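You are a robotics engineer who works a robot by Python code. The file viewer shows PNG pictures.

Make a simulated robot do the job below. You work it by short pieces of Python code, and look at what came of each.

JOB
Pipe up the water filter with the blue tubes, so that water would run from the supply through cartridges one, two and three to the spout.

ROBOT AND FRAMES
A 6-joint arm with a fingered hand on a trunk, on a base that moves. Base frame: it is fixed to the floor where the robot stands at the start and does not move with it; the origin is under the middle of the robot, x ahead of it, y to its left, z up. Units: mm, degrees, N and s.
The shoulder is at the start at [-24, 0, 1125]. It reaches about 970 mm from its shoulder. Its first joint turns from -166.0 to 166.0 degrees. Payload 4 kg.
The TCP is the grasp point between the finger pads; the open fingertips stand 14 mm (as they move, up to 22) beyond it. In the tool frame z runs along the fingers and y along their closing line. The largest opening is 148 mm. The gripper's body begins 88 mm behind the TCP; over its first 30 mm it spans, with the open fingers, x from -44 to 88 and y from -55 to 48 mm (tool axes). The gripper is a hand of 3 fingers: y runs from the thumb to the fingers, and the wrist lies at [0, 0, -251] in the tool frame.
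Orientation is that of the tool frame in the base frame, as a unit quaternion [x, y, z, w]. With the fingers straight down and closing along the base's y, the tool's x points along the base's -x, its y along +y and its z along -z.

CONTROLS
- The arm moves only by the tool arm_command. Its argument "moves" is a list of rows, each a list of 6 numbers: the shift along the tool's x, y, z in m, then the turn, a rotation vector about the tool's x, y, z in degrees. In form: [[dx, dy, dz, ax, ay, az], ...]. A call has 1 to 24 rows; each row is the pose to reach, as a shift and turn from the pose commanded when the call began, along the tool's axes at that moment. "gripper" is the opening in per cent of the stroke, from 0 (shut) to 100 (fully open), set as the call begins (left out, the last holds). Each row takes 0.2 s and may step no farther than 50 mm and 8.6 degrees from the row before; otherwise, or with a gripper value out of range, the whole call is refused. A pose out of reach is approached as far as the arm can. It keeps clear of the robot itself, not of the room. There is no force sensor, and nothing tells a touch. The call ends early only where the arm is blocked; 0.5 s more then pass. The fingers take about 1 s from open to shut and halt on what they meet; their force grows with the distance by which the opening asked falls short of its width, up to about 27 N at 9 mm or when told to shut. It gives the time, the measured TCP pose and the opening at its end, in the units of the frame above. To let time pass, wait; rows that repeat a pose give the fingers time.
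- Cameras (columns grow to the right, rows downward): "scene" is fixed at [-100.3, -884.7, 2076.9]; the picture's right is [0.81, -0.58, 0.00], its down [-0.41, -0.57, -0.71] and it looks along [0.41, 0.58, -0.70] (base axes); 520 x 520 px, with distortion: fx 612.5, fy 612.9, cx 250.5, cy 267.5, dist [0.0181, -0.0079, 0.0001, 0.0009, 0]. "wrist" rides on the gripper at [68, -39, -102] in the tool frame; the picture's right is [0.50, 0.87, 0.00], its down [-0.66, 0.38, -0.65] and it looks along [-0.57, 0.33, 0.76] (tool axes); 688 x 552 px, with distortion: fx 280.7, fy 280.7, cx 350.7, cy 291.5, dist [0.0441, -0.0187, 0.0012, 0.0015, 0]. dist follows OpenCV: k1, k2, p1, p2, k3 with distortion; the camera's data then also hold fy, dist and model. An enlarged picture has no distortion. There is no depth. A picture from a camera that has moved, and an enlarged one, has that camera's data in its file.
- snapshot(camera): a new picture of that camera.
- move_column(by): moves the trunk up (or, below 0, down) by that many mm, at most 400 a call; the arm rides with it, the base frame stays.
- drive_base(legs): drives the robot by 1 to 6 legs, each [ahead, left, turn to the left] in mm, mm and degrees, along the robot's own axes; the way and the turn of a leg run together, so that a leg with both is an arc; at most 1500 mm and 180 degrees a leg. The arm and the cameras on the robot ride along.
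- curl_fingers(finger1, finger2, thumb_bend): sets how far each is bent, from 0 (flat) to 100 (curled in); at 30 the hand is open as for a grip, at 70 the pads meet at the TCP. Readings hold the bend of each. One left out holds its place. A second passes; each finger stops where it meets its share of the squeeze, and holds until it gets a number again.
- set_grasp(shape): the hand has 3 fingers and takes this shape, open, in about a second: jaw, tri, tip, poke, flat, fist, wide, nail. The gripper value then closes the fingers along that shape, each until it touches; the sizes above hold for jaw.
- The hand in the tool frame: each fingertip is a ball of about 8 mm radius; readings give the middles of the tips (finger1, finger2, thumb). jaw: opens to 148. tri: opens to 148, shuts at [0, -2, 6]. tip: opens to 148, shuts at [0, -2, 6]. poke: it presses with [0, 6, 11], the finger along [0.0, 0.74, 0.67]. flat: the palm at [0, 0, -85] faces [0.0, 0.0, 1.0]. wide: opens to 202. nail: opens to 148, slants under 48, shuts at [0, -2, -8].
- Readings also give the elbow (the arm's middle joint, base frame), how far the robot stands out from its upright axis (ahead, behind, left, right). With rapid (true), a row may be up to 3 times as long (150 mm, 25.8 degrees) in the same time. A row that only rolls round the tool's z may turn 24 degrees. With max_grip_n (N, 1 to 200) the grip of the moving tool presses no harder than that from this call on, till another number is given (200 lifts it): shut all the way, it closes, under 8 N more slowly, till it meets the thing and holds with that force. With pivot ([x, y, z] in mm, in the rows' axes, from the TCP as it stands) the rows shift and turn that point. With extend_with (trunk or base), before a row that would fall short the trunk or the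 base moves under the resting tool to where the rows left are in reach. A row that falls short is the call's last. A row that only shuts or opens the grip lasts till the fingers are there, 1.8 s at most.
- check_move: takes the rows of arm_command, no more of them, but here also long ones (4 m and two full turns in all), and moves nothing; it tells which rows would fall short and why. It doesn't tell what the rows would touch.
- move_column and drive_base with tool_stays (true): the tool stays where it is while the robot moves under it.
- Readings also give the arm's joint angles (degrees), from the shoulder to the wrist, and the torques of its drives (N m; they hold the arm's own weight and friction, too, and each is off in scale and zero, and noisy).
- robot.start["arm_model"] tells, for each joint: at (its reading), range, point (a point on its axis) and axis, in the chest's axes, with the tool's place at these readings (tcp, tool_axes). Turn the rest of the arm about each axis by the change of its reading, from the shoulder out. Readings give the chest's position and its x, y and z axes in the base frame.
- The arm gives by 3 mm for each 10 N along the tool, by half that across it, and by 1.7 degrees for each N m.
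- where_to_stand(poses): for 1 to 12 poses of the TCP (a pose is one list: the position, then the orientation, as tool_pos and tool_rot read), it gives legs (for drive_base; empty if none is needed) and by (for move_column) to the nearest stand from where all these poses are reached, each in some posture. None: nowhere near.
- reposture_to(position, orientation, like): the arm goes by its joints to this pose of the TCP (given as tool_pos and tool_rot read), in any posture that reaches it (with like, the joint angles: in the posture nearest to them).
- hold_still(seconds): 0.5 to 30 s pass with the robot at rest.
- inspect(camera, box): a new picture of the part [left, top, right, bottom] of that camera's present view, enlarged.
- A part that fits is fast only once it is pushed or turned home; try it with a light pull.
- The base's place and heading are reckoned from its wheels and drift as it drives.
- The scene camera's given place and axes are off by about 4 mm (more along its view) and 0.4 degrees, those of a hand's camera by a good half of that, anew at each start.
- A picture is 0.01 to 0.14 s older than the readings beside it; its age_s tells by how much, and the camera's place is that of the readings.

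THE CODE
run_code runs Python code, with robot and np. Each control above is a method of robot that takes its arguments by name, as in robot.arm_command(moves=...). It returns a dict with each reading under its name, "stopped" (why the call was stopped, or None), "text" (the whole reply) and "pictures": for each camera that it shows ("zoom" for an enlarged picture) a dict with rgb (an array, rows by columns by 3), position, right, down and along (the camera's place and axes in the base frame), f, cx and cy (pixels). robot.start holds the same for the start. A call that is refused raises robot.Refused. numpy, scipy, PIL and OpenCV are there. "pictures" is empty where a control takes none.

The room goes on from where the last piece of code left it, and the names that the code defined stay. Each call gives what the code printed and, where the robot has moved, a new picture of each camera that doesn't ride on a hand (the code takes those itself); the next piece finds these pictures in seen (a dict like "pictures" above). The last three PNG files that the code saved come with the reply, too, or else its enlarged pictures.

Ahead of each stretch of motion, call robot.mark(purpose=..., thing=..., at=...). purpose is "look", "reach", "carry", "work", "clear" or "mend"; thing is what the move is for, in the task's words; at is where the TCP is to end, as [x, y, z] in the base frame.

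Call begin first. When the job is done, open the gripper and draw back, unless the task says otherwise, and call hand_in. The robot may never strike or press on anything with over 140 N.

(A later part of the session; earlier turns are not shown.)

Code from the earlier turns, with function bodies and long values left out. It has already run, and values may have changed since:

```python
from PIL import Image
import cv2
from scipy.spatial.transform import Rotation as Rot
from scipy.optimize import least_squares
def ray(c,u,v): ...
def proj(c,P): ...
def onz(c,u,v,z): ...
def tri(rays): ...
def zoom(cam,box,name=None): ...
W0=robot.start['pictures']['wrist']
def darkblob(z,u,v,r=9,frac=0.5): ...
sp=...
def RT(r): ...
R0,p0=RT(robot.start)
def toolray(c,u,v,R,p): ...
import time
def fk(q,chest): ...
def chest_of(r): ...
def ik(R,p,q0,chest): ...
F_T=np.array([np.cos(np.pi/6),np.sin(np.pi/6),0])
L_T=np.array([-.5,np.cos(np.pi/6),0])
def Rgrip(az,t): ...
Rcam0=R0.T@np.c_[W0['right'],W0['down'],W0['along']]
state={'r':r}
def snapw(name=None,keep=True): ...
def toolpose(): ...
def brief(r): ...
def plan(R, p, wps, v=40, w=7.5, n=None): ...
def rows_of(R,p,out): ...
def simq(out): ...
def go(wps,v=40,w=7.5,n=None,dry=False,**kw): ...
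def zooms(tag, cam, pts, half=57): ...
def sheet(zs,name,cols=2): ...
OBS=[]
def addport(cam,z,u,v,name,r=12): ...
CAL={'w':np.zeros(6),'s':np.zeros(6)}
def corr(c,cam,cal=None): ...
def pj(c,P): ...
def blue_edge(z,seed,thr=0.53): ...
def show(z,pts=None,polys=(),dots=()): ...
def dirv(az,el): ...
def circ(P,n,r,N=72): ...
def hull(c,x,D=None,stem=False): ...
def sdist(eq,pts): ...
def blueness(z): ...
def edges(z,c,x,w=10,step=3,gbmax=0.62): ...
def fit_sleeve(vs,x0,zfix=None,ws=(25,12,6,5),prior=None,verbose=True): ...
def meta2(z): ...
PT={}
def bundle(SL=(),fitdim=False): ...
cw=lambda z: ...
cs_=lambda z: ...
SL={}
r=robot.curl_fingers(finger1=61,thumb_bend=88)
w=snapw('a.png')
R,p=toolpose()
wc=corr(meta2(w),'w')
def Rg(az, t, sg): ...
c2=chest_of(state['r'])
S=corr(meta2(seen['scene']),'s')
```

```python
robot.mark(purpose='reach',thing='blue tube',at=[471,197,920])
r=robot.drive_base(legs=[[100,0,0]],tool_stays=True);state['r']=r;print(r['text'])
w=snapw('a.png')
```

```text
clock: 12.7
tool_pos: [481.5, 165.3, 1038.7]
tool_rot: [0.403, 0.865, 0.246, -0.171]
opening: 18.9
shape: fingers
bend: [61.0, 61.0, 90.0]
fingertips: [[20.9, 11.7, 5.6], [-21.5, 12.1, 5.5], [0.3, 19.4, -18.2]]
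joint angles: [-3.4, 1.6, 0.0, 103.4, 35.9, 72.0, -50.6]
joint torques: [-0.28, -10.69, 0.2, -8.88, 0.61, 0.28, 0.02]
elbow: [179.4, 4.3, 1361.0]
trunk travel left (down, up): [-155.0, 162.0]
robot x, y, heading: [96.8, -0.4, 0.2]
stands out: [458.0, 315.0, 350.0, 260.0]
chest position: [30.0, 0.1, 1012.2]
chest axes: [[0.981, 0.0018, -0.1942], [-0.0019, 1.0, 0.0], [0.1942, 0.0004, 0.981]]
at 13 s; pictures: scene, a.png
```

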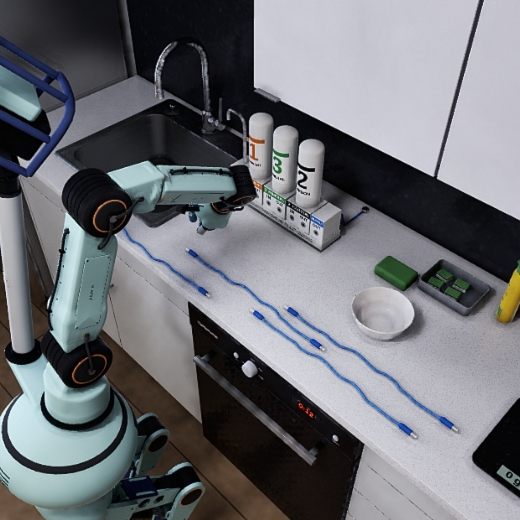

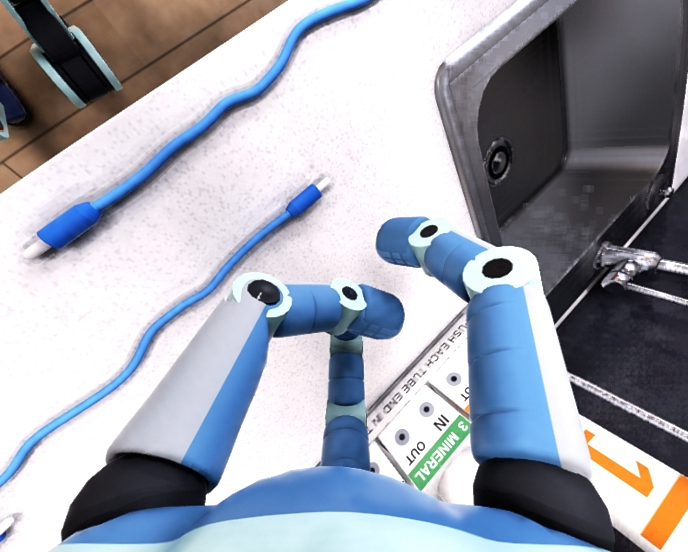

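```python
EP=[0]
for o in OBS: o[1].setdefault('ep',0)
for s_ in SL.values():
    for cam,z in s_['v']: z['ep']=0
CAL['e']=np.zeros(3)
_corr0=corr
def corr(c,cam,cal=None):
    cal=cal or CAL;d=_corr0(c,cam,cal)
    if cam=='s' or c.get('ep',1)==0:
        e=cal['e'];Rz=Rot.from_rotvec([0,0,np.radians(e[2])]).as_matrix();o=np.array([500,200,0.])
        d['position']=Rz@(d['position']-o)+o+[e[0],e[1],0]
        for k in('right','down','along'): d[k]=Rz@d[k]
    return d
def bundle(SL=()):
    names=sorted({o[4] for o in OBS})
    x0=np.r_[CAL['w'],CAL['s'],CAL['e'],np.concatenate([PT[k] for k in names]),np.concatenate([s['x'] for s in SL]) if SL else []]
    def un(x):
        cal={'w':x[:6],'s':x[6:12],'e':x[12:15]};P={k:x[15+3*i:18+3*i] for i,k in enumerate(names)};j=15+3*len(names)
        return cal,P,x[j:].reshape(-1,5)
    def f(x):
        cal,P,XS=un(x);res=[cal['w']/[2,2,2.5,.25,.25,.25],cal['s']/[4,4,8,.4,.4,.4],cal['e']/[5,5,.5]]
        for cam,z,u,v,k in OBS:
            c=corr(z,cam,cal);d=(P[k]-c['position'])@c['along'];res.append((pj(c,P[k])[0]-[u,v])/c['f']*d/(.15+d*.001 if cam=='w' else .4))
        pk=[k for k in names if k in sp];Z=np.array([P[k][2] for k in pk]);res.append((Z-Z.mean())/.1)
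        XY=np.array([P[k][:2] for k in pk]);XY=XY-XY.mean(0);dv=P['spout'][:2]-P['supply'][:2];dv/=np.linalg.norm(dv);res.append(XY@[dv[1],-dv[0]]/.1)
        for s,xs in zip(SL,XS):
            for (cam,z),e in zip(s['v'],s['e']):
                if len(e)==0: continue
                e=e[::max(1,len(e)//40)]
                c=corr(meta2(z),cam,cal);d=(xs[:3]-c['position'])@c['along'];res.append(sdist(hull(c,xs)[1],e)/c['f']*d/(.15+d*.001 if cam=='w' else .4)/np.sqrt(len(e)/6))
            res.append([xs[4]/.5,(xs[2]-XS[:,2].mean())/.2])
        return np.concatenate(res)
    s=least_squares(f,x0,loss='soft_l1',f_scale=2,max_nfev=25);cal,P,XS=un(s.x);CAL.update(cal);PT.update(P)
    for sl,xs in zip(SL,XS): sl['x']=xs
    print('cost',round(s.cost,1),'n',len(s.fun),CAL)
    return s
def zat(cam,P,scale=1):
    c=corr(meta2(robot.snapshot(camera=cam)['pictures'][cam]),cam);W,H=(688,552) if cam=='wrist' else (520,520)
def zat(P,cam='w',scale=1):
    nm={'w':'wrist','s':'scene'}[cam];c=corr(meta2(robot.snapshot(camera=nm)['pictures'][nm]),cam);W,H=(688,552) if cam=='w' else (520,520)
    u,v=proj(c,P)[0];hw=(57.5 if cam=='w' else 43.5)*scale;hh=hw*H/W
    u=np.clip(u,hw,W-hw);v=np.clip(v,hh,H-hh)
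    return zoom(nm,[round(u-hw),round(v-hh),round(u+hw),round(v+hh)])
NAZ=9.2
def portfit(z,cam,k,add=True,search=3.0):
    # centre of the dark bore, near where it is expected
    c=corr(meta2(z),cam);u,v=pj(c,PT[k])[0];sc=c['f']/((PT[k]-c['position'])@c['along'])
    im=z['rgb'].astype(np.float32);g=cv2.GaussianBlur(im.max(2),(0,0),sc*1.0);rr=int(search*sc)
    H,W=g.shape
    if not(rr<u<W-rr and rr<v<H-rr): return None
    p=g[int(v)-rr:int(v)+rr+1,int(u)-rr:int(u)+rr+1];j,i=np.unravel_index(p.argmin(),p.shape);u0,v0=int(u)-rr+i,int(v)-rr+j
    gm=cv2.GaussianBlur(im.mean(2),(0,0),.7);rr=int(6*sc);y0,x0=max(0,v0-rr),max(0,u0-rr);p=gm[y0:v0+rr,x0:u0+rr]
    th=(g[v0,u0]+np.median(p))/2;n,lab=cv2.connectedComponents((p<th).astype(np.uint8));m=lab==lab[v0-y0,u0-x0]
    yy,xx=np.nonzero(m);u1,v1=xx.mean()+x0,yy.mean()+y0
    ar=cv2.contourArea(pj(c,circ(PT[k],dirv(NAZ,0),3.5)).astype(np.float32));ratio=m.sum()/ar
    ok=.7<ratio<1.3
    print(k,cam,'off mm',(np.array([u1-u,v1-v])/sc).round(2),'area',round(ratio,2),'ok' if ok else 'REJECTED')
    if add and ok: OBS.append((cam,meta2(z),u1,v1,k))
    return (u1,v1) if ok else None
for k in ('3in','3out','1out'): portfit(zat(PT[k]),'w',k,search=4)
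for k in ('B_L','A_R'):
    s_=SL[k];z=zat(s_['x'][:3]-12*dirv(s_['x'][3],0));x,E,im=fit_sleeve([('w',z)],s_['x'],zfix=916.7,ws=(30,15,6,5));s_['v'].append(('w',z));s_['e'].append(E[0])
bundle(list(SL.values()))
for k in SL: print(k,SL[k]['x'])
print(PT['3in'])
```

```text
3in w off mm [ 0.84 -1.93] area 1.01 ok
3out w off mm [ 0.82 -1.98] area 1.01 ok
1out w off mm [ 1.   -1.73] area 1.01 ok
sleeve [467.57 214.44 916.69  99.94   0.01] [(188, 0.73, -0.67)]
sleeve [419.77  52.6  916.7  -80.58   0.  ] [(209, 1.27, -0.24)]
cost 26.7 n 962 {'w': array([ 0.88,  0.32,  0.17, -0.01,  0.19,  0.17]), 's': array([ 2.23,  1.19, -6.6 , -0.48, -0.22,  0.1 ]), 'e': array([-0.98,  1.87,  0.01])}
B_L [468.06 214.77 916.03  99.91  -0.02]
A_R [420.06  52.82 915.99 -80.72  -0.01]
A_L [343.67 518.   915.98  99.96   0.19]
C_L [484.35 -69.95 915.95  98.95   0.07]
D_L [ 560.84 -111.11  916.     99.81    0.03]
[733.89 208.86 964.93]
at 13 s; pictures: 068_zoom.png, 070_zoom.png, 072_zoom.png
```

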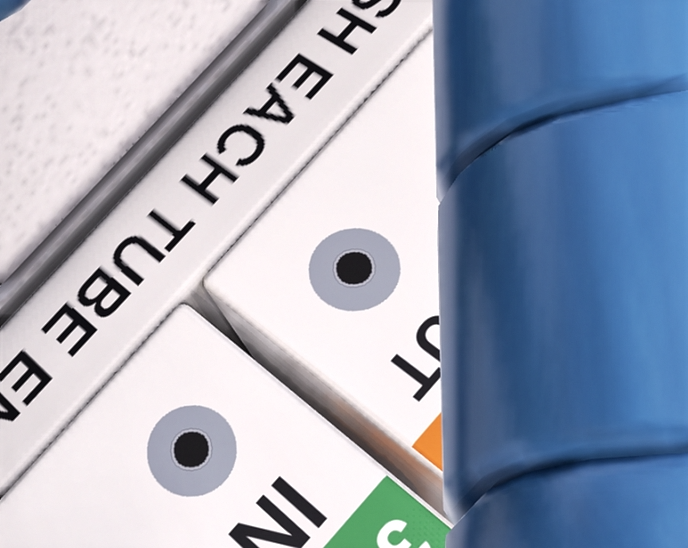

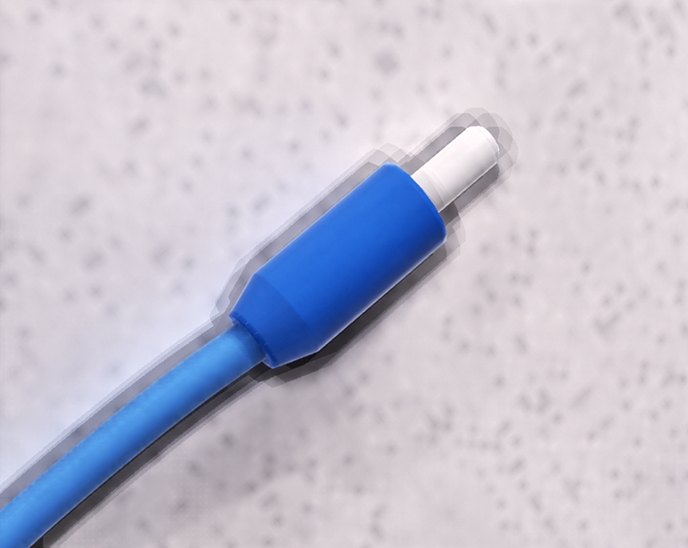

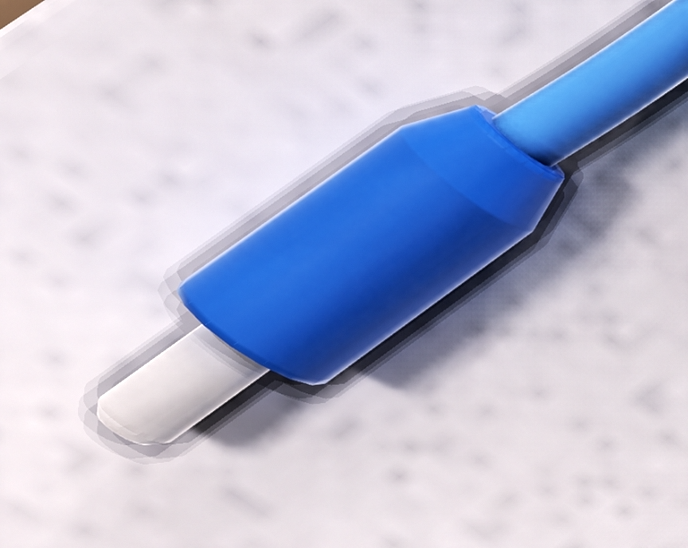

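```python
P_T=np.array([-.3,8.3,6.]);T=20;BACK=16.0;UP=np.array([0,0,1.])
def G(az,t=None): return Rg(az,T if t is None else t,1)
def grasp_pt(x,h=2.7): return np.array(x[:3])-BACK*dirv(x[3],0)+h*UP
x=SL['B_L']['x'];wp_=[(G(x[3]),grasp_pt(x)+18*UP)]
go(wp_,dry=True)
robot.mark(purpose='reach',thing='blue tube',at=list(map(float,grasp_pt(x))))
go(wp_)
w=snapw('a.png')
z=zat(x[:3]-8*dirv(x[3],0),scale=1.3);x1,E,im=fit_sleeve([('w',z)],x,zfix=916.0,ws=(20,10,6,5));sheet(im,'b.png',1)
```

```text
11 rows; q min [-15.   2.   0. 104.  22.  53. -98.   0.] max [ -4.   6.   0. 111.  35.  72. -53.   0.] end [-15.   6.   0. 111.  22.  53. -98.   0.]
every row is in reach
fingertips at the last pose, as now bent (base frame): [[450.0, 198.0, 937.0], [491.0, 206.0, 937.0], [471.0, 200.0, 963.0]]
{'stopped': None, 'clock': 15.3, 'tool_pos': [473.3, 188.7, 938.3], 'bend': [61.0, 61.0, 90.0], 'fingertips': [[20.9, 11.7, 5.6], [-21.5, 12.1, 5.5], [0.0, 19.5, -17.7]], 'joint angles': [-15.0, 5.6, 0.0, 111.0, 21.4, 52.7, -98.4], 'joint torques': [-0.43, -11.83, 0.09, -8.19, 0.3, -0.08, 0.03]}
pinch [471.85 198.44 935.48] rot err [-0.08 -0.08  0.28]
sleeve [469.05 214.95 916.   100.19   0.04] [(177, 1.09, -0.25)]
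at 15 s; pictures: scene, a.png, b.png
```

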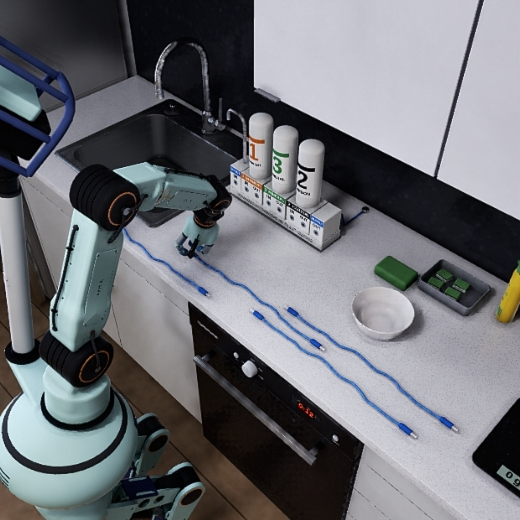

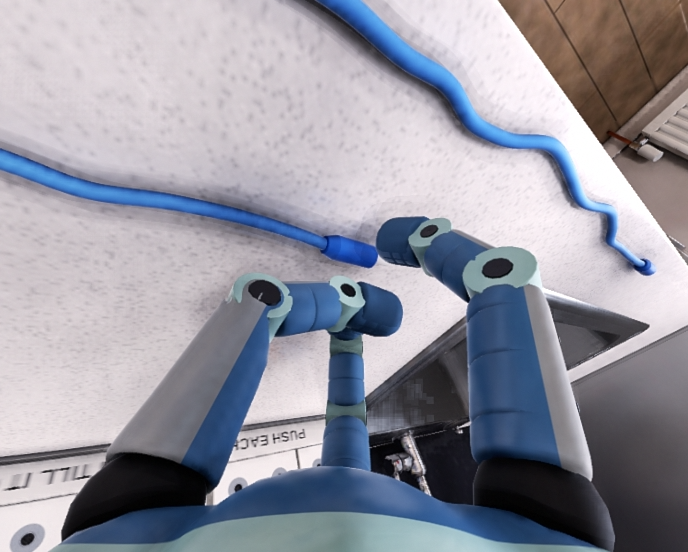

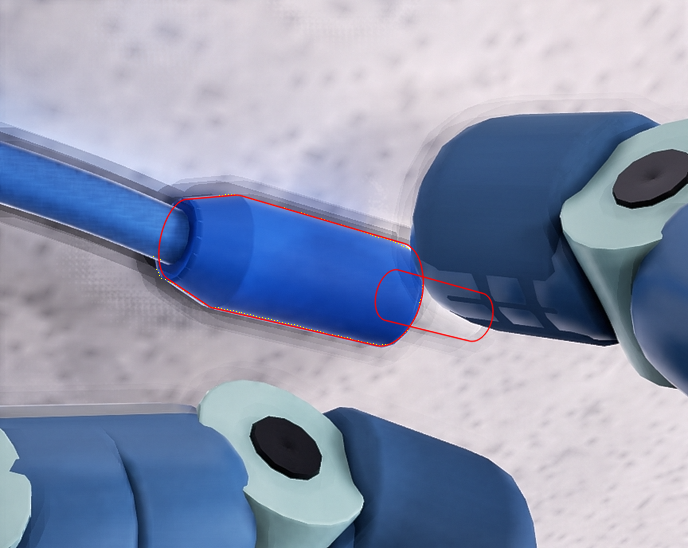

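```python
CAMOFF=R0.T@(W0['position']-p0)
def tool_of(w):
    R=Rot.from_matrix(np.c_[w['right'],w['down'],w['along']]@Rcam0.T).as_matrix();return R,np.array(w['position'])-R@CAMOFF
def toolpose(): return tool_of(robot.snapshot(camera='wrist')['pictures']['wrist'])
s_=SL['B_L'];s_['v'].append(('w',z));s_['e'].append(E[0])
bundle(list(SL.values()))
x=SL['B_L']['x'];print(x,PT['3in'])
xg=x1.copy();xg[:2]=(x1[:2]+x[:2])/2;xg[2]=x[2]
print(grasp_pt(xg,2.3))
go([(G(xg[3]),grasp_pt(xg,2.3))],v=8)
z=zat(x[:3]-8*dirv(x[3],0),scale=1.3);x2,E,im=fit_sleeve([('w',z)],x,zfix=x[2],ws=(12,6,5))
zs=zat(x[:3],'s');sheet([im[0],zs],'b.png')
```

```text
cost 28.6 n 1007 {'w': array([ 1.78, -0.16,  0.29, -0.1 ,  0.17,  0.07]), 's': array([ 2.02,  1.04, -7.88, -0.46, -0.21,  0.01]), 'e': array([-0.92,  1.86, -0.  ])}
[468.42 215.42 915.99 100.06  -0.01] [734.48 209.79 965.2 ]
[471.57 199.44 918.29]
{'stopped': None, 'clock': 16.8, 'tool_pos': [473.1, 188.1, 921.3], 'bend': [61.0, 61.0, 92.0], 'fingertips': [[20.3, 12.8, 5.6], [-21.5, 12.1, 5.5], [-0.5, 20.1, -17.8]], 'joint angles': [-14.7, 7.0, 0.0, 112.1, 22.3, 50.5, -99.9], 'joint torques': [-0.57, -11.09, 0.14, -7.62, 0.07, 0.06, -0.05]}
pinch [471.75 199.19 918.2 ] rot err [-0.05 -0.04 -0.16]
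sleeve [468.91 215.45 915.99  99.11   0.01] [(85, 1.1, 0.26)]
at 17 s; pictures: scene, b.png
```

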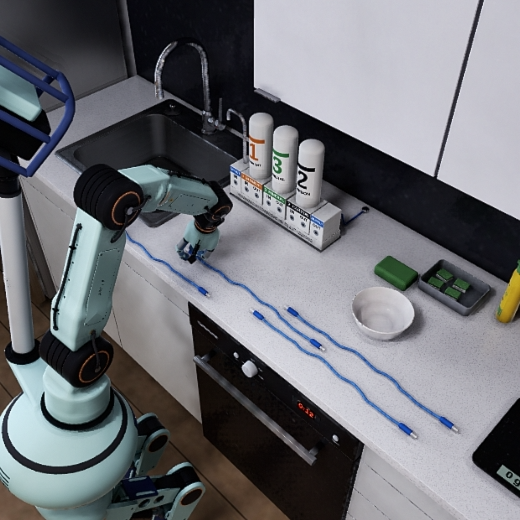

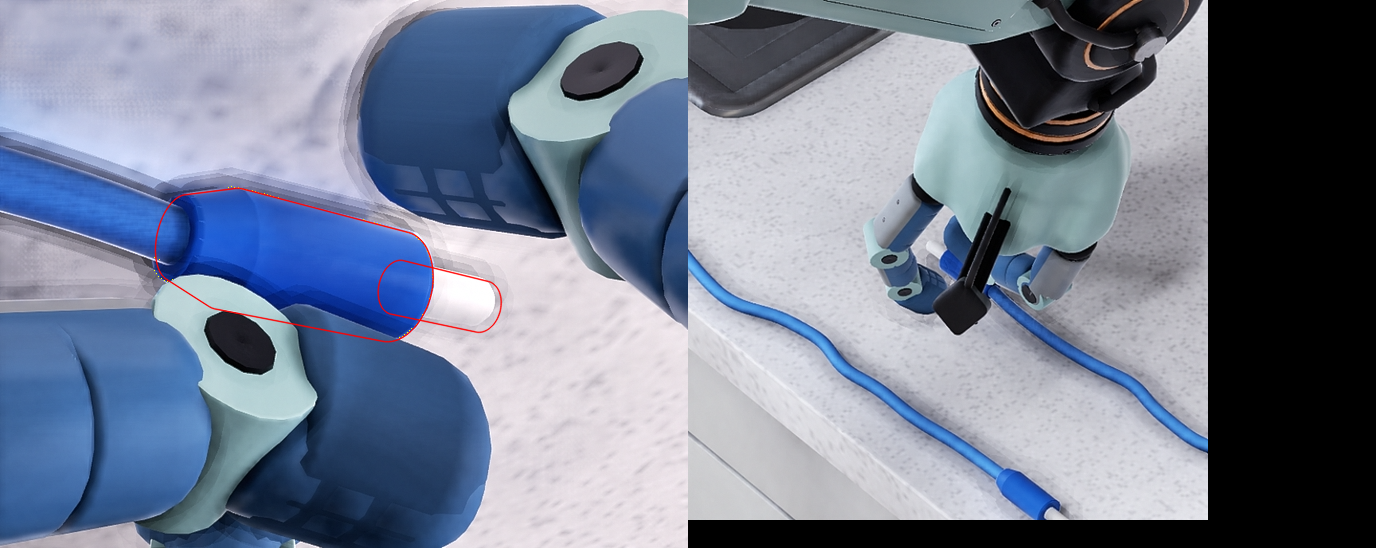

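```python
r=robot.curl_fingers(finger1=70,finger2=70);state['r']=r;brief(r)
R,p=toolpose();print('pinch',p+R@P_T)
z=zat(x[:3]-8*dirv(x[3],0),scale=1.3);x3,E,im=fit_sleeve([('w',z)],x2,zfix=x[2],ws=(12,6,5))
zs=zat(x[:3],'s');sheet([im[0],zs],'b.png')
```

```text
{'stopped': None, 'clock': 18.1, 'tool_pos': [474.2, 189.1, 927.9], 'bend': [70.0, 64.0, 89.0], 'fingertips': [[6.7, -0.5, 6.3], [-14.0, 8.2, 9.8], [0.2, 19.4, -18.9]], 'joint angles': [-14.6, 6.5, 0.0, 112.1, 22.7, 50.5, -100.2], 'joint torques': [1.58, -7.01, 0.2, -1.39, -1.48, 0.03, 0.01]}
pinch [474.17 198.1  923.69]
sleeve [472.93 213.47 915.99  92.5    0.01] [(40, 2.17, 0.76)]
at 19 s; pictures: scene, b.png
```

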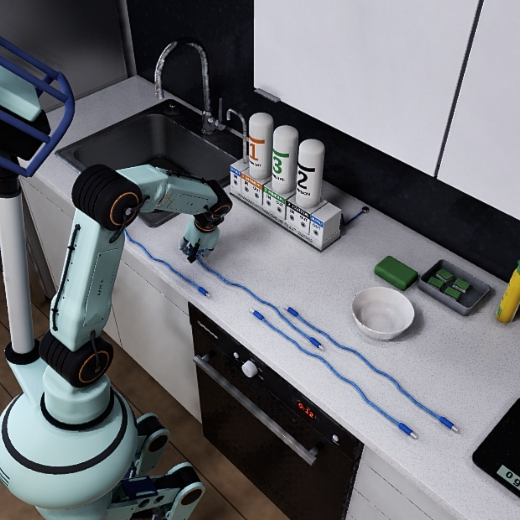

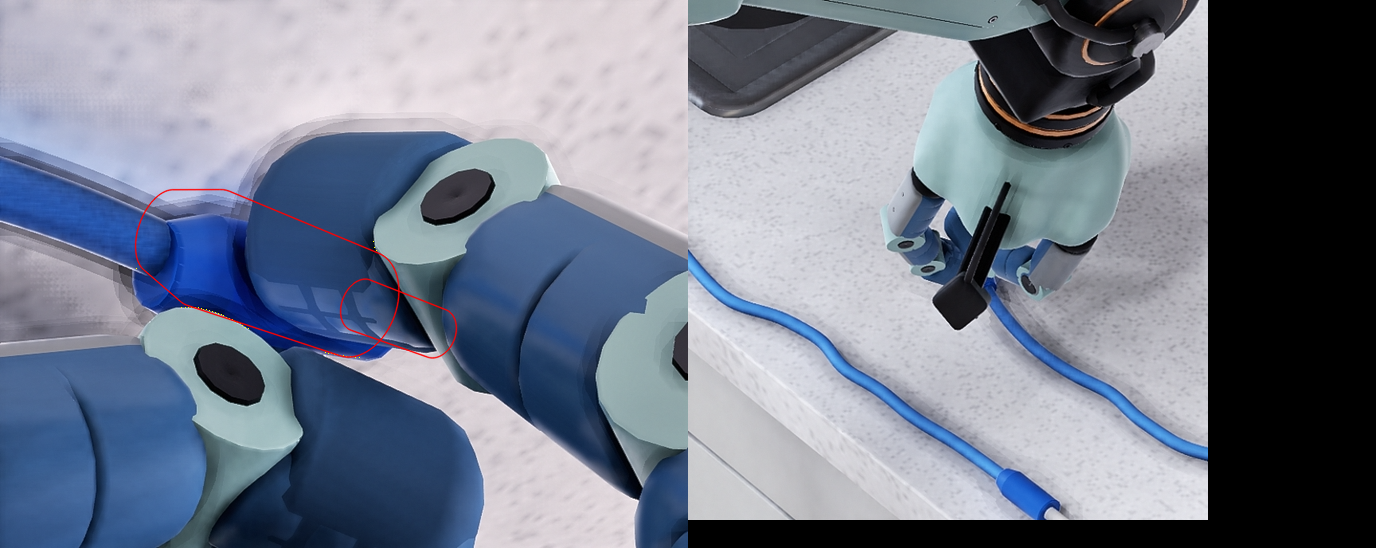

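```python
z=zoom('wrist',[320,235,420,315],'a.png')
R,p=toolpose();tp=np.array(r['fingertips'])@R.T+p;print(tp)
c=corr(meta2(z),'w');im=show(z,None,[hull(c,x2)[0]],pj(c,tp));Image.fromarray(im).save('a.png')
zs=zoom('scene',[178,232,218,272],'b.png')
```

```text
[[468.81 188.7  920.3 ]
 [487.59 201.51 920.3 ]
 [473.11 199.56 950.91]]
at 19 s; pictures: a.png, b.png
```

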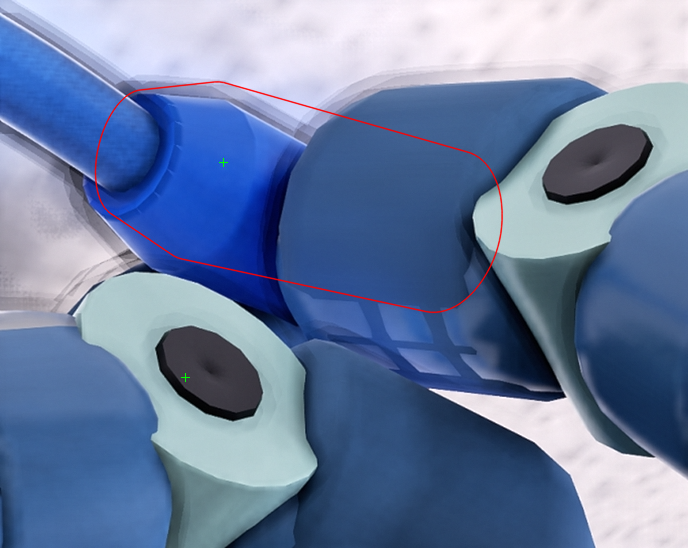

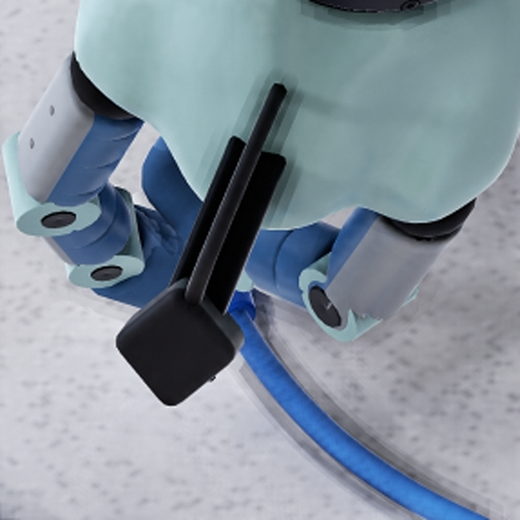

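```python
r=robot.hold_still(seconds=0.5);state['r']=r;brief(r)
z=zoom('wrist',[310,225,430,321])
R,p=toolpose();tp=np.array(r['fingertips'])@R.T+p;print(tp,p+R@P_T)
c=corr(meta2(z),'w');im=show(z,None,[hull(c,x2)[0]],pj(c,tp));Image.fromarray(im).save('a.png')
```

```text
{'stopped': None, 'clock': 19.3, 'tool_pos': [472.8, 188.8, 928.3], 'bend': [66.0, 65.0, 91.0], 'fingertips': [[10.6, 4.1, 10.0], [-13.1, 4.5, 10.3], [0.8, 19.4, -24.6]], 'joint angles': [-14.6, 6.5, 0.0, 111.9, 22.7, 50.9, -100.1], 'joint torques': [3.17, -5.6, 0.4, -1.63, -2.92, -0.82, -0.08]}
[[463.54 193.89 918.41]
 [486.82 198.4  918.38]
 [472.64 197.8  956.22]] [473.83 198.25 923.67]
at 20 s; pictures: scene, a.png
```

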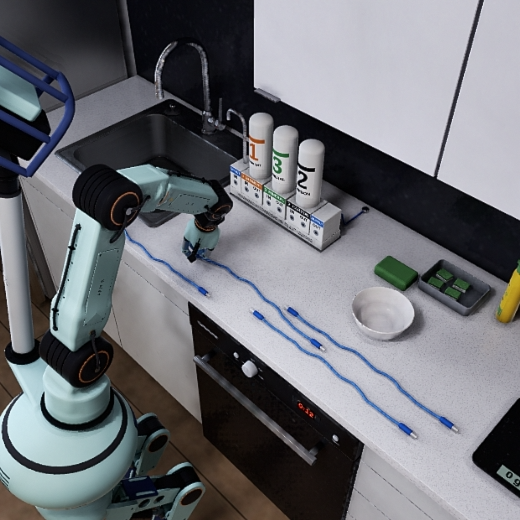

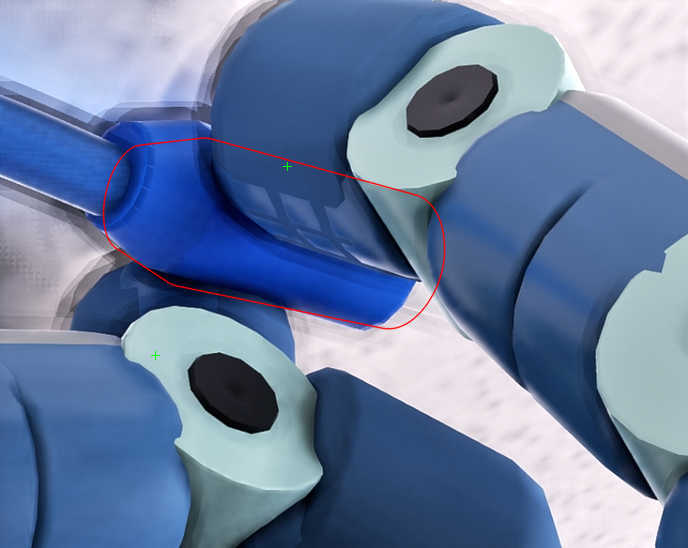

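```python
robot.mark(purpose='carry',thing='blue tube',at=[700,204,968])
def shift(d,n=2,**kw):
    R,p=toolpose();d=R.T@np.array(d,float)/1000
    r=robot.arm_command(moves=[[*map(float,d*(i+1)/n),0,0,0] for i in range(n)],**kw);state['r']=r;brief(r)
    R,p=toolpose();print('pinch',p+R@P_T);return r
r=shift([0,0,30],4)
z=zoom('wrist',[310,225,430,321],'a.png');zs=zat(x[:3],'s');Image.fromarray(zs['rgb']).save('b.png')
```

```text
{'stopped': None, 'clock': 21.5, 'tool_pos': [474.0, 187.3, 952.2], 'bend': [70.0, 71.0, 93.0], 'fingertips': [[6.6, 2.6, 4.6], [-5.4, -2.8, 7.9], [-0.5, 20.3, -20.7]], 'joint angles': [-14.8, 4.7, 0.0, 109.9, 21.1, 54.8, -97.6], 'joint torques': [0.25, -11.09, 0.04, -8.63, 0.36, 0.2, -0.02]}
pinch [472.28 198.21 947.51]
at 22 s; pictures: scene, a.png, b.png
```

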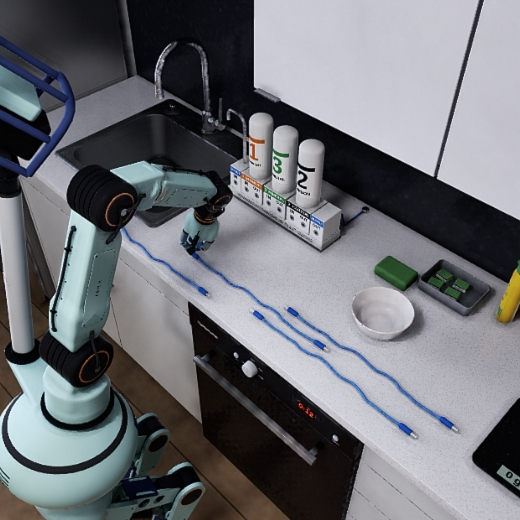

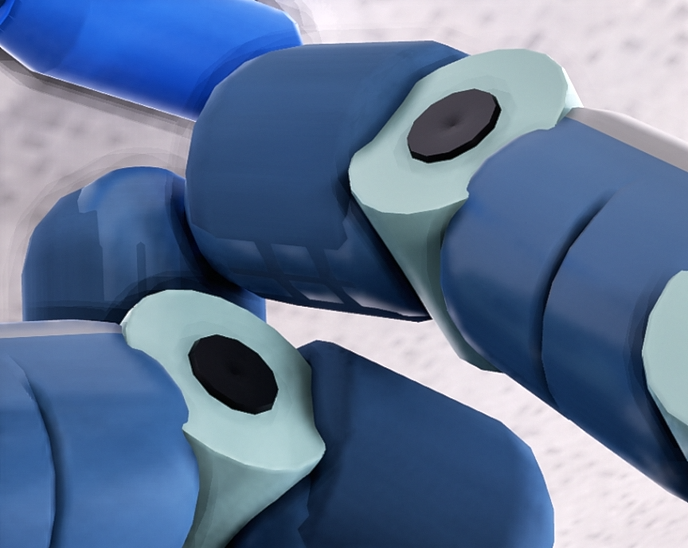

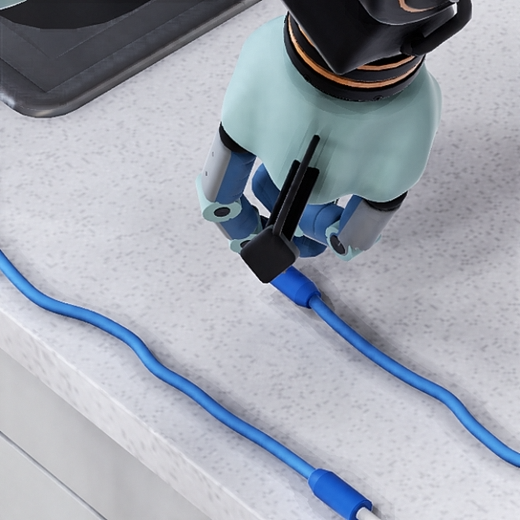

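```python
ims=[]
for i in range(4):
    ims.append(zoom('wrist',[220,190,480,380]));time.sleep(.15)
print([float(np.abs(ims[i+1]['rgb'].astype(float)-ims[i]['rgb']).mean()) for i in range(3)])
sheet(ims,'a.png')
print(r['text'])
```

```text
[1.1548513268828156, 2.1579934787529, 10.854766098002603]
clock: 21.5
tool_pos: [474.0, 187.3, 952.2]
tool_rot: [-0.085, 0.981, 0.173, -0.014]
opening: 16.5
shape: fingers
bend: [70.0, 71.0, 93.0]
fingertips: [[6.6, 2.6, 4.6], [-5.4, -2.8, 7.9], [-0.5, 20.3, -20.7]]
joint angles: [-14.8, 4.7, 0.0, 109.9, 21.1, 54.8, -97.6]
joint torques: [0.25, -11.09, 0.04, -8.63, 0.36, 0.2, -0.02]
elbow: [196.2, 18.0, 1356.4]
joints allow a turn about the tool's z of: [270.0, -70.0]
trunk travel left (down, up): [-155.0, 162.0]
robot x, y, heading: [96.9, -0.4, 0.2]
stands out: [438.0, 315.0, 350.0, 260.0]
chest position: [31.1, 0.1, 1011.2]
chest axes: [[0.981, 0.0018, -0.1942], [-0.0019, 1.0, 0.0], [0.1942, 0.0004, 0.981]]
at 22 s; pictures: a.png
```

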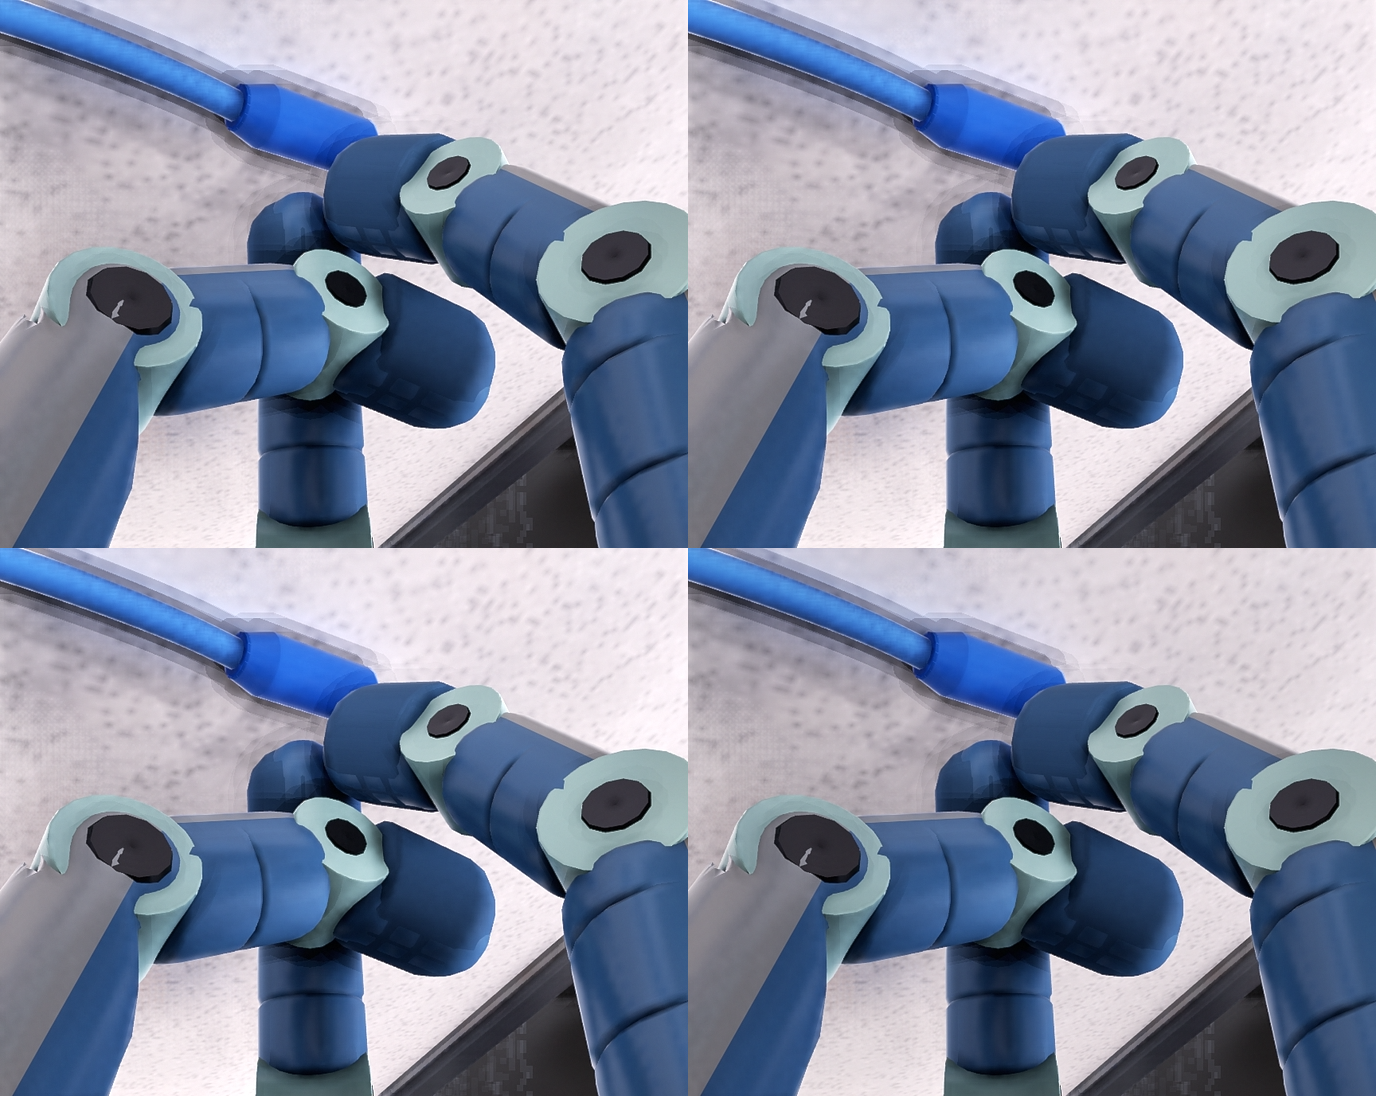

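```python
robot.mark(purpose='mend',thing='blue tube',at=[472,196,920])
r=robot.curl_fingers(finger1=62,finger2=62,thumb_bend=100);state['r']=r;brief(r)
ims=[zoom('wrist',[220,190,480,400])]
for i in range(2):
    r=robot.hold_still(seconds=0.5);state['r']=r;brief(r);ims.append(zoom('wrist',[220,190,480,400]))
sheet(ims,'a.png')
```

```text
{'stopped': None, 'clock': 22.8, 'tool_pos': [474.0, 187.2, 951.9], 'bend': [62.0, 62.0, 100.0], 'fingertips': [[19.0, 10.5, 5.8], [-18.9, 10.9, 6.5], [-0.2, 29.5, -37.7]], 'joint angles': [-14.7, 4.7, 0.0, 109.9, 21.1, 54.8, -97.6], 'joint torques': [-0.85, -11.33, 0.64, -8.19, 0.18, 0.04, 0.01]}
{'stopped': None, 'clock': 23.3, 'tool_pos': [474.0, 187.2, 951.9], 'bend': [62.0, 62.0, 100.0], 'fingertips': [[19.0, 10.5, 5.8], [-18.9, 10.9, 6.5], [-0.2, 29.5, -37.7]], 'joint angles': [-14.7, 4.7, 0.0, 109.9, 21.1, 54.8, -97.6], 'joint torques': [-0.41, -11.49, 0.41, -8.18, 0.25, 0.03, -0.03]}
{'stopped': None, 'clock': 23.8, 'tool_pos': [474.0, 187.2, 951.9], 'bend': [62.0, 62.0, 100.0], 'fingertips': [[19.0, 10.5, 5.8], [-18.9, 10.9, 6.5], [0.7, 27.2, -38.3]], 'joint angles': [-14.8, 4.7, 0.0, 109.9, 21.1, 54.8, -97.7], 'joint torques': [-0.38, -11.47, 0.46, -8.47, 0.18, 0.11, -0.03]}
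at 24 s; pictures: scene, a.png
```

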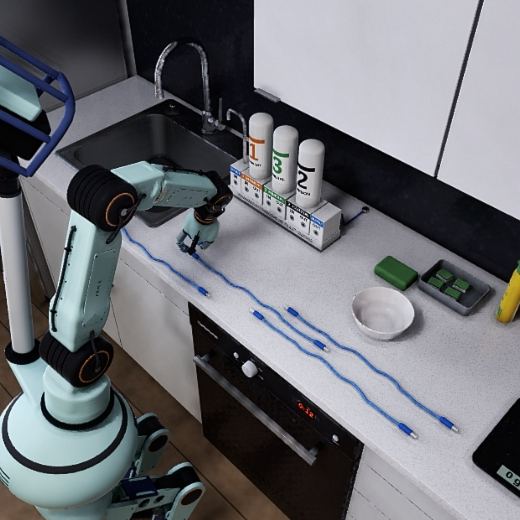

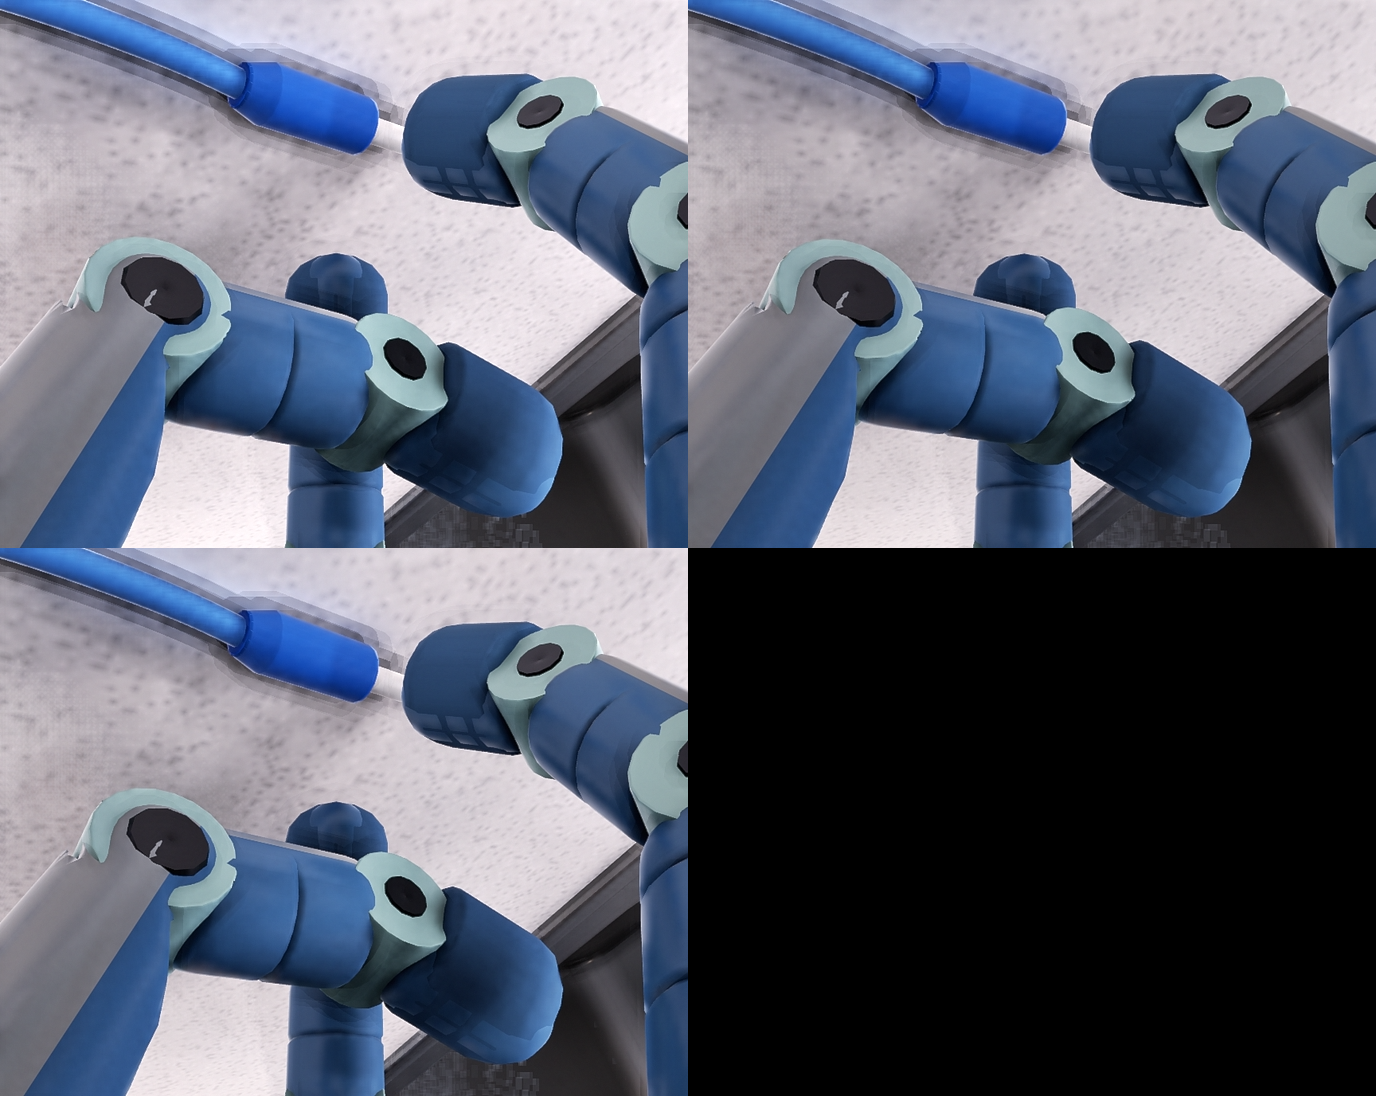

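```python
P_T=np.array([0,8.3,6.]);ZS=916.0
z=zat(x2[:3]-12*dirv(100,0));x,E,im=fit_sleeve([('w',z)],x2-[0,4,0,0,0],zfix=ZS,ws=(40,25,12,6,5))
def readhand(name='a.png',x=None):
    z=zoom('wrist',[310,220,440,324]);R,p=toolpose();tp=np.array(state['r']['fingertips'])@R.T+p
    print('tips world',tp[:2].round(1).tolist(),'gap',np.linalg.norm(tp[0]-tp[1]).round(1),'pinch',p+R@P_T)
    c=corr(meta2(z),'w');im=show(z,None,[hull(c,x)[0],hull(c,x,stem=True)[0]] if x is not None else [],pj(c,tp[:2]));return z,im
def curl(b,**kw):
    r=robot.curl_fingers(finger1=b,finger2=b,**kw);state['r']=r;brief(r);return r
BACK=15.0
go([(G(x[3]),grasp_pt(x,3.3))],v=10)
z,im1=readhand(x=x)
curl(66.5)
z,im2=readhand(x=x)
sheet([im[0],im1,im2],'a.png')
```

```text
sleeve [469.63 206.63 915.67  97.77   0.07] [(248, 0.92, -0.73)]
{'stopped': None, 'clock': 25.2, 'tool_pos': [474.1, 180.9, 924.5], 'bend': [62.0, 62.0, 100.0], 'fingertips': [[19.0, 10.5, 5.8], [-18.9, 10.9, 6.5], [0.7, 27.2, -38.3]], 'joint angles': [-13.8, 6.4, 0.0, 112.6, 22.7, 50.4, -99.1], 'joint torques': [-1.49, -12.02, 0.34, -7.98, 0.08, 0.08, 0.01]}
pinch [472.9  192.56 922.04] rot err [0.14 0.02 0.44]
tips world [[453.8, 191.8, 923.0], [491.2, 197.8, 922.5]] gap 37.9 pinch [472.9  192.56 922.04]
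{'stopped': None, 'clock': 26.1, 'tool_pos': [474.1, 180.9, 924.7], 'bend': [66.0, 66.0, 100.0], 'fingertips': [[13.8, 7.8, 6.1], [-12.5, 8.3, 5.7], [0.1, 28.4, -37.8]], 'joint angles': [-13.8, 6.4, 0.0, 112.6, 22.6, 50.5, -99.0], 'joint torques': [-0.52, -12.03, 0.37, -7.64, 0.14, 0.12, -0.03]}
tips world [[459.3, 190.2, 922.0], [485.3, 194.3, 922.5]] gap 26.3 pinch [472.91 192.65 922.24]
at 26 s; pictures: scene, a.png
```

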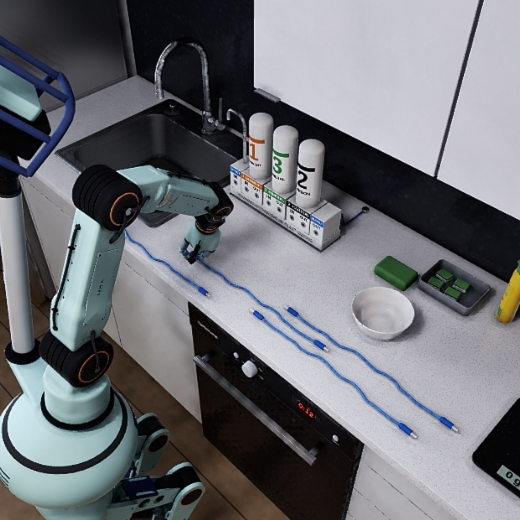

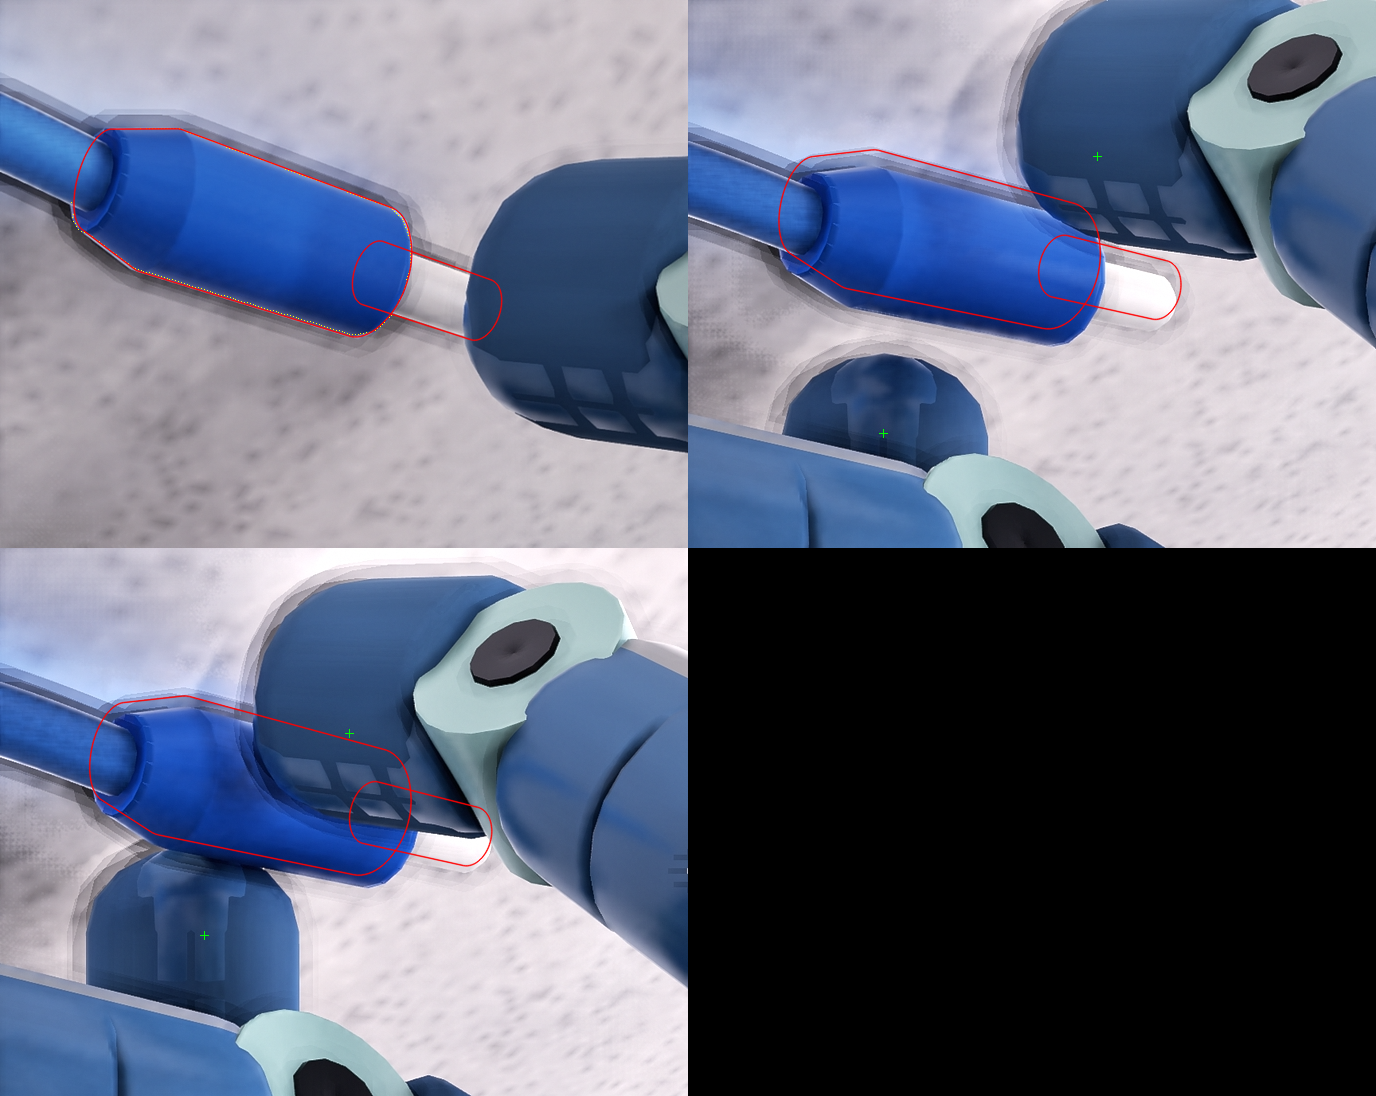

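```python
def inhand(x,z):
    R,p=tool_of(z);n=dirv(x[3],x[4]);tp=np.array(state['r']['fingertips'])[:2]@R.T+p;m=tp.mean(0);d=m-x[:3]
    lft=np.cross(UP,n);lft/=np.linalg.norm(lft);u2=np.cross(n,lft)
    print('tips rel. to sleeve front (ahead,left,up):',[(np.array([(t-x[:3])@a for a in (n,lft,u2)])).round(1).tolist() for t in tp])
    return R.T@(x[:3]-p),R.T@n
z3=z
xf,E,im=fit_sleeve([('w',z3)],x+[1,0,0,0,0],ws=(15,8,5,5),prior=lambda y:np.array([y[4]*3]));inhand(xf,z3)
for zz in (915,916,917,918,919):
    xf2,E,im2=fit_sleeve([('w',z3)],xf,zfix=zz,ws=(8,5));inhand(xf2,z3)
sheet(im,'a.png',1)
```

```text
sleeve [468.66 205.71 918.26  98.56   0.1 ] [(98, 0.9, -0.06)]
tips rel. to sleeve front (ahead,left,up): [[-13.9, 11.5, 3.7], [-13.7, -14.8, 4.3]]
sleeve [470.77 209.75 915.    99.51   0.01] [(86, 1.15, 0.12)]
tips rel. to sleeve front (ahead,left,up): [[-17.3, 14.5, 7.0], [-17.6, -11.8, 7.5]]
sleeve [470.12 208.47 916.01  99.18   0.02] [(92, 1.42, 0.37)]
tips rel. to sleeve front (ahead,left,up): [[-16.3, 13.6, 6.0], [-16.4, -12.7, 6.5]]
sleeve [469.48 207.22 917.01  98.88   0.02] [(93, 1.09, 0.22)]
tips rel. to sleeve front (ahead,left,up): [[-15.2, 12.7, 5.0], [-15.2, -13.6, 5.5]]
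sleeve [468.83 206.01 918.    98.59   0.01] [(96, 0.82, -0.02)]
tips rel. to sleeve front (ahead,left,up): [[-14.2, 11.8, 4.0], [-14.0, -14.5, 4.5]]
sleeve [468.17 204.82 919.    98.23  -0.01] [(97, 0.97, -0.14)]
tips rel. to sleeve front (ahead,left,up): [[-13.2, 10.9, 3.0], [-12.8, -15.4, 3.5]]
at 26 s; pictures: a.png
```

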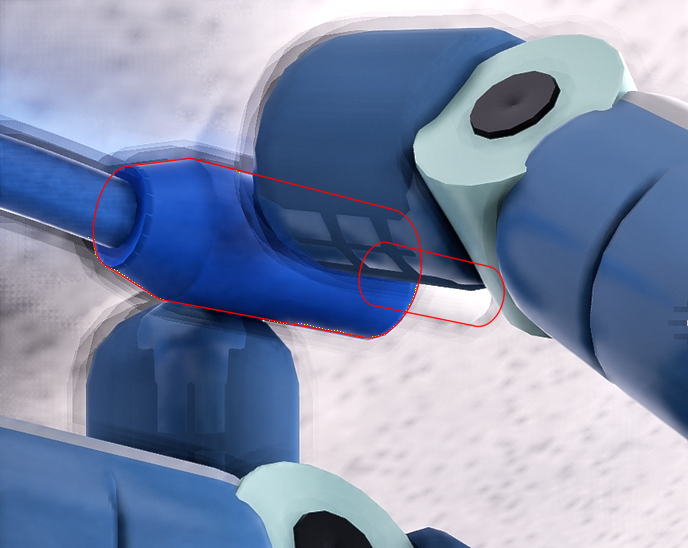

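```python
curl(64.5)
shift([0,0,-3.5],1)
z,im1=readhand(x=x)
curl(66.7)
z,im2=readhand(x=x)
xf,E,im=fit_sleeve([('w',z)],xf,ws=(15,8,5,5),prior=lambda y:np.array([y[4]*3]));inhand(xf,z)
sheet([im1,im[0]],'a.png')
```

```text
{'stopped': None, 'clock': 27.2, 'tool_pos': [474.0, 180.9, 924.6], 'bend': [64.0, 64.0, 100.0], 'fingertips': [[15.7, 9.3, 5.8], [-16.1, 10.5, 6.4], [0.1, 28.4, -37.8]], 'joint angles': [-13.8, 6.4, 0.0, 112.6, 22.6, 50.5, -99.0], 'joint torques': [-0.49, -11.77, 0.19, -7.72, 0.18, 0.05, -0.02]}
{'stopped': None, 'clock': 27.6, 'tool_pos': [473.7, 180.9, 922.6], 'bend': [64.0, 64.0, 100.0], 'fingertips': [[15.3, 9.4, 6.6], [-16.1, 10.5, 6.4], [0.1, 28.4, -37.8]], 'joint angles': [-13.7, 6.6, 0.0, 112.7, 22.8, 50.2, -99.4], 'joint torques': [0.23, -9.34, 0.34, -5.97, -0.11, -0.1, -0.06]}
pinch [472.7  193.49 920.31]
tips world [[457.4, 192.5, 920.1], [488.3, 198.0, 920.7]] gap 31.4 pinch [472.7  193.49 920.31]
{'stopped': None, 'clock': 28.9, 'tool_pos': [473.8, 181.1, 922.4], 'bend': [66.0, 66.0, 100.0], 'fingertips': [[14.9, 7.4, 5.2], [-12.2, 8.0, 5.0], [0.1, 28.4, -37.8]], 'joint angles': [-13.8, 6.5, 0.0, 112.8, 22.9, 50.1, -99.5], 'joint torques': [-0.27, -10.7, 0.34, -6.75, 0.11, -0.06, -0.01]}
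tips world [[458.1, 188.8, 918.8], [484.8, 193.2, 919.2]] gap 27.1 pinch [472.67 192.04 918.32]
sleeve [468.13 204.76 917.13  99.79   0.16] [(94, 0.87, -0.09)]
tips rel. to sleeve front (ahead,left,up): [[-14.0, 12.6, 1.7], [-14.3, -14.5, 2.1]]
at 29 s; pictures: scene, a.png
```

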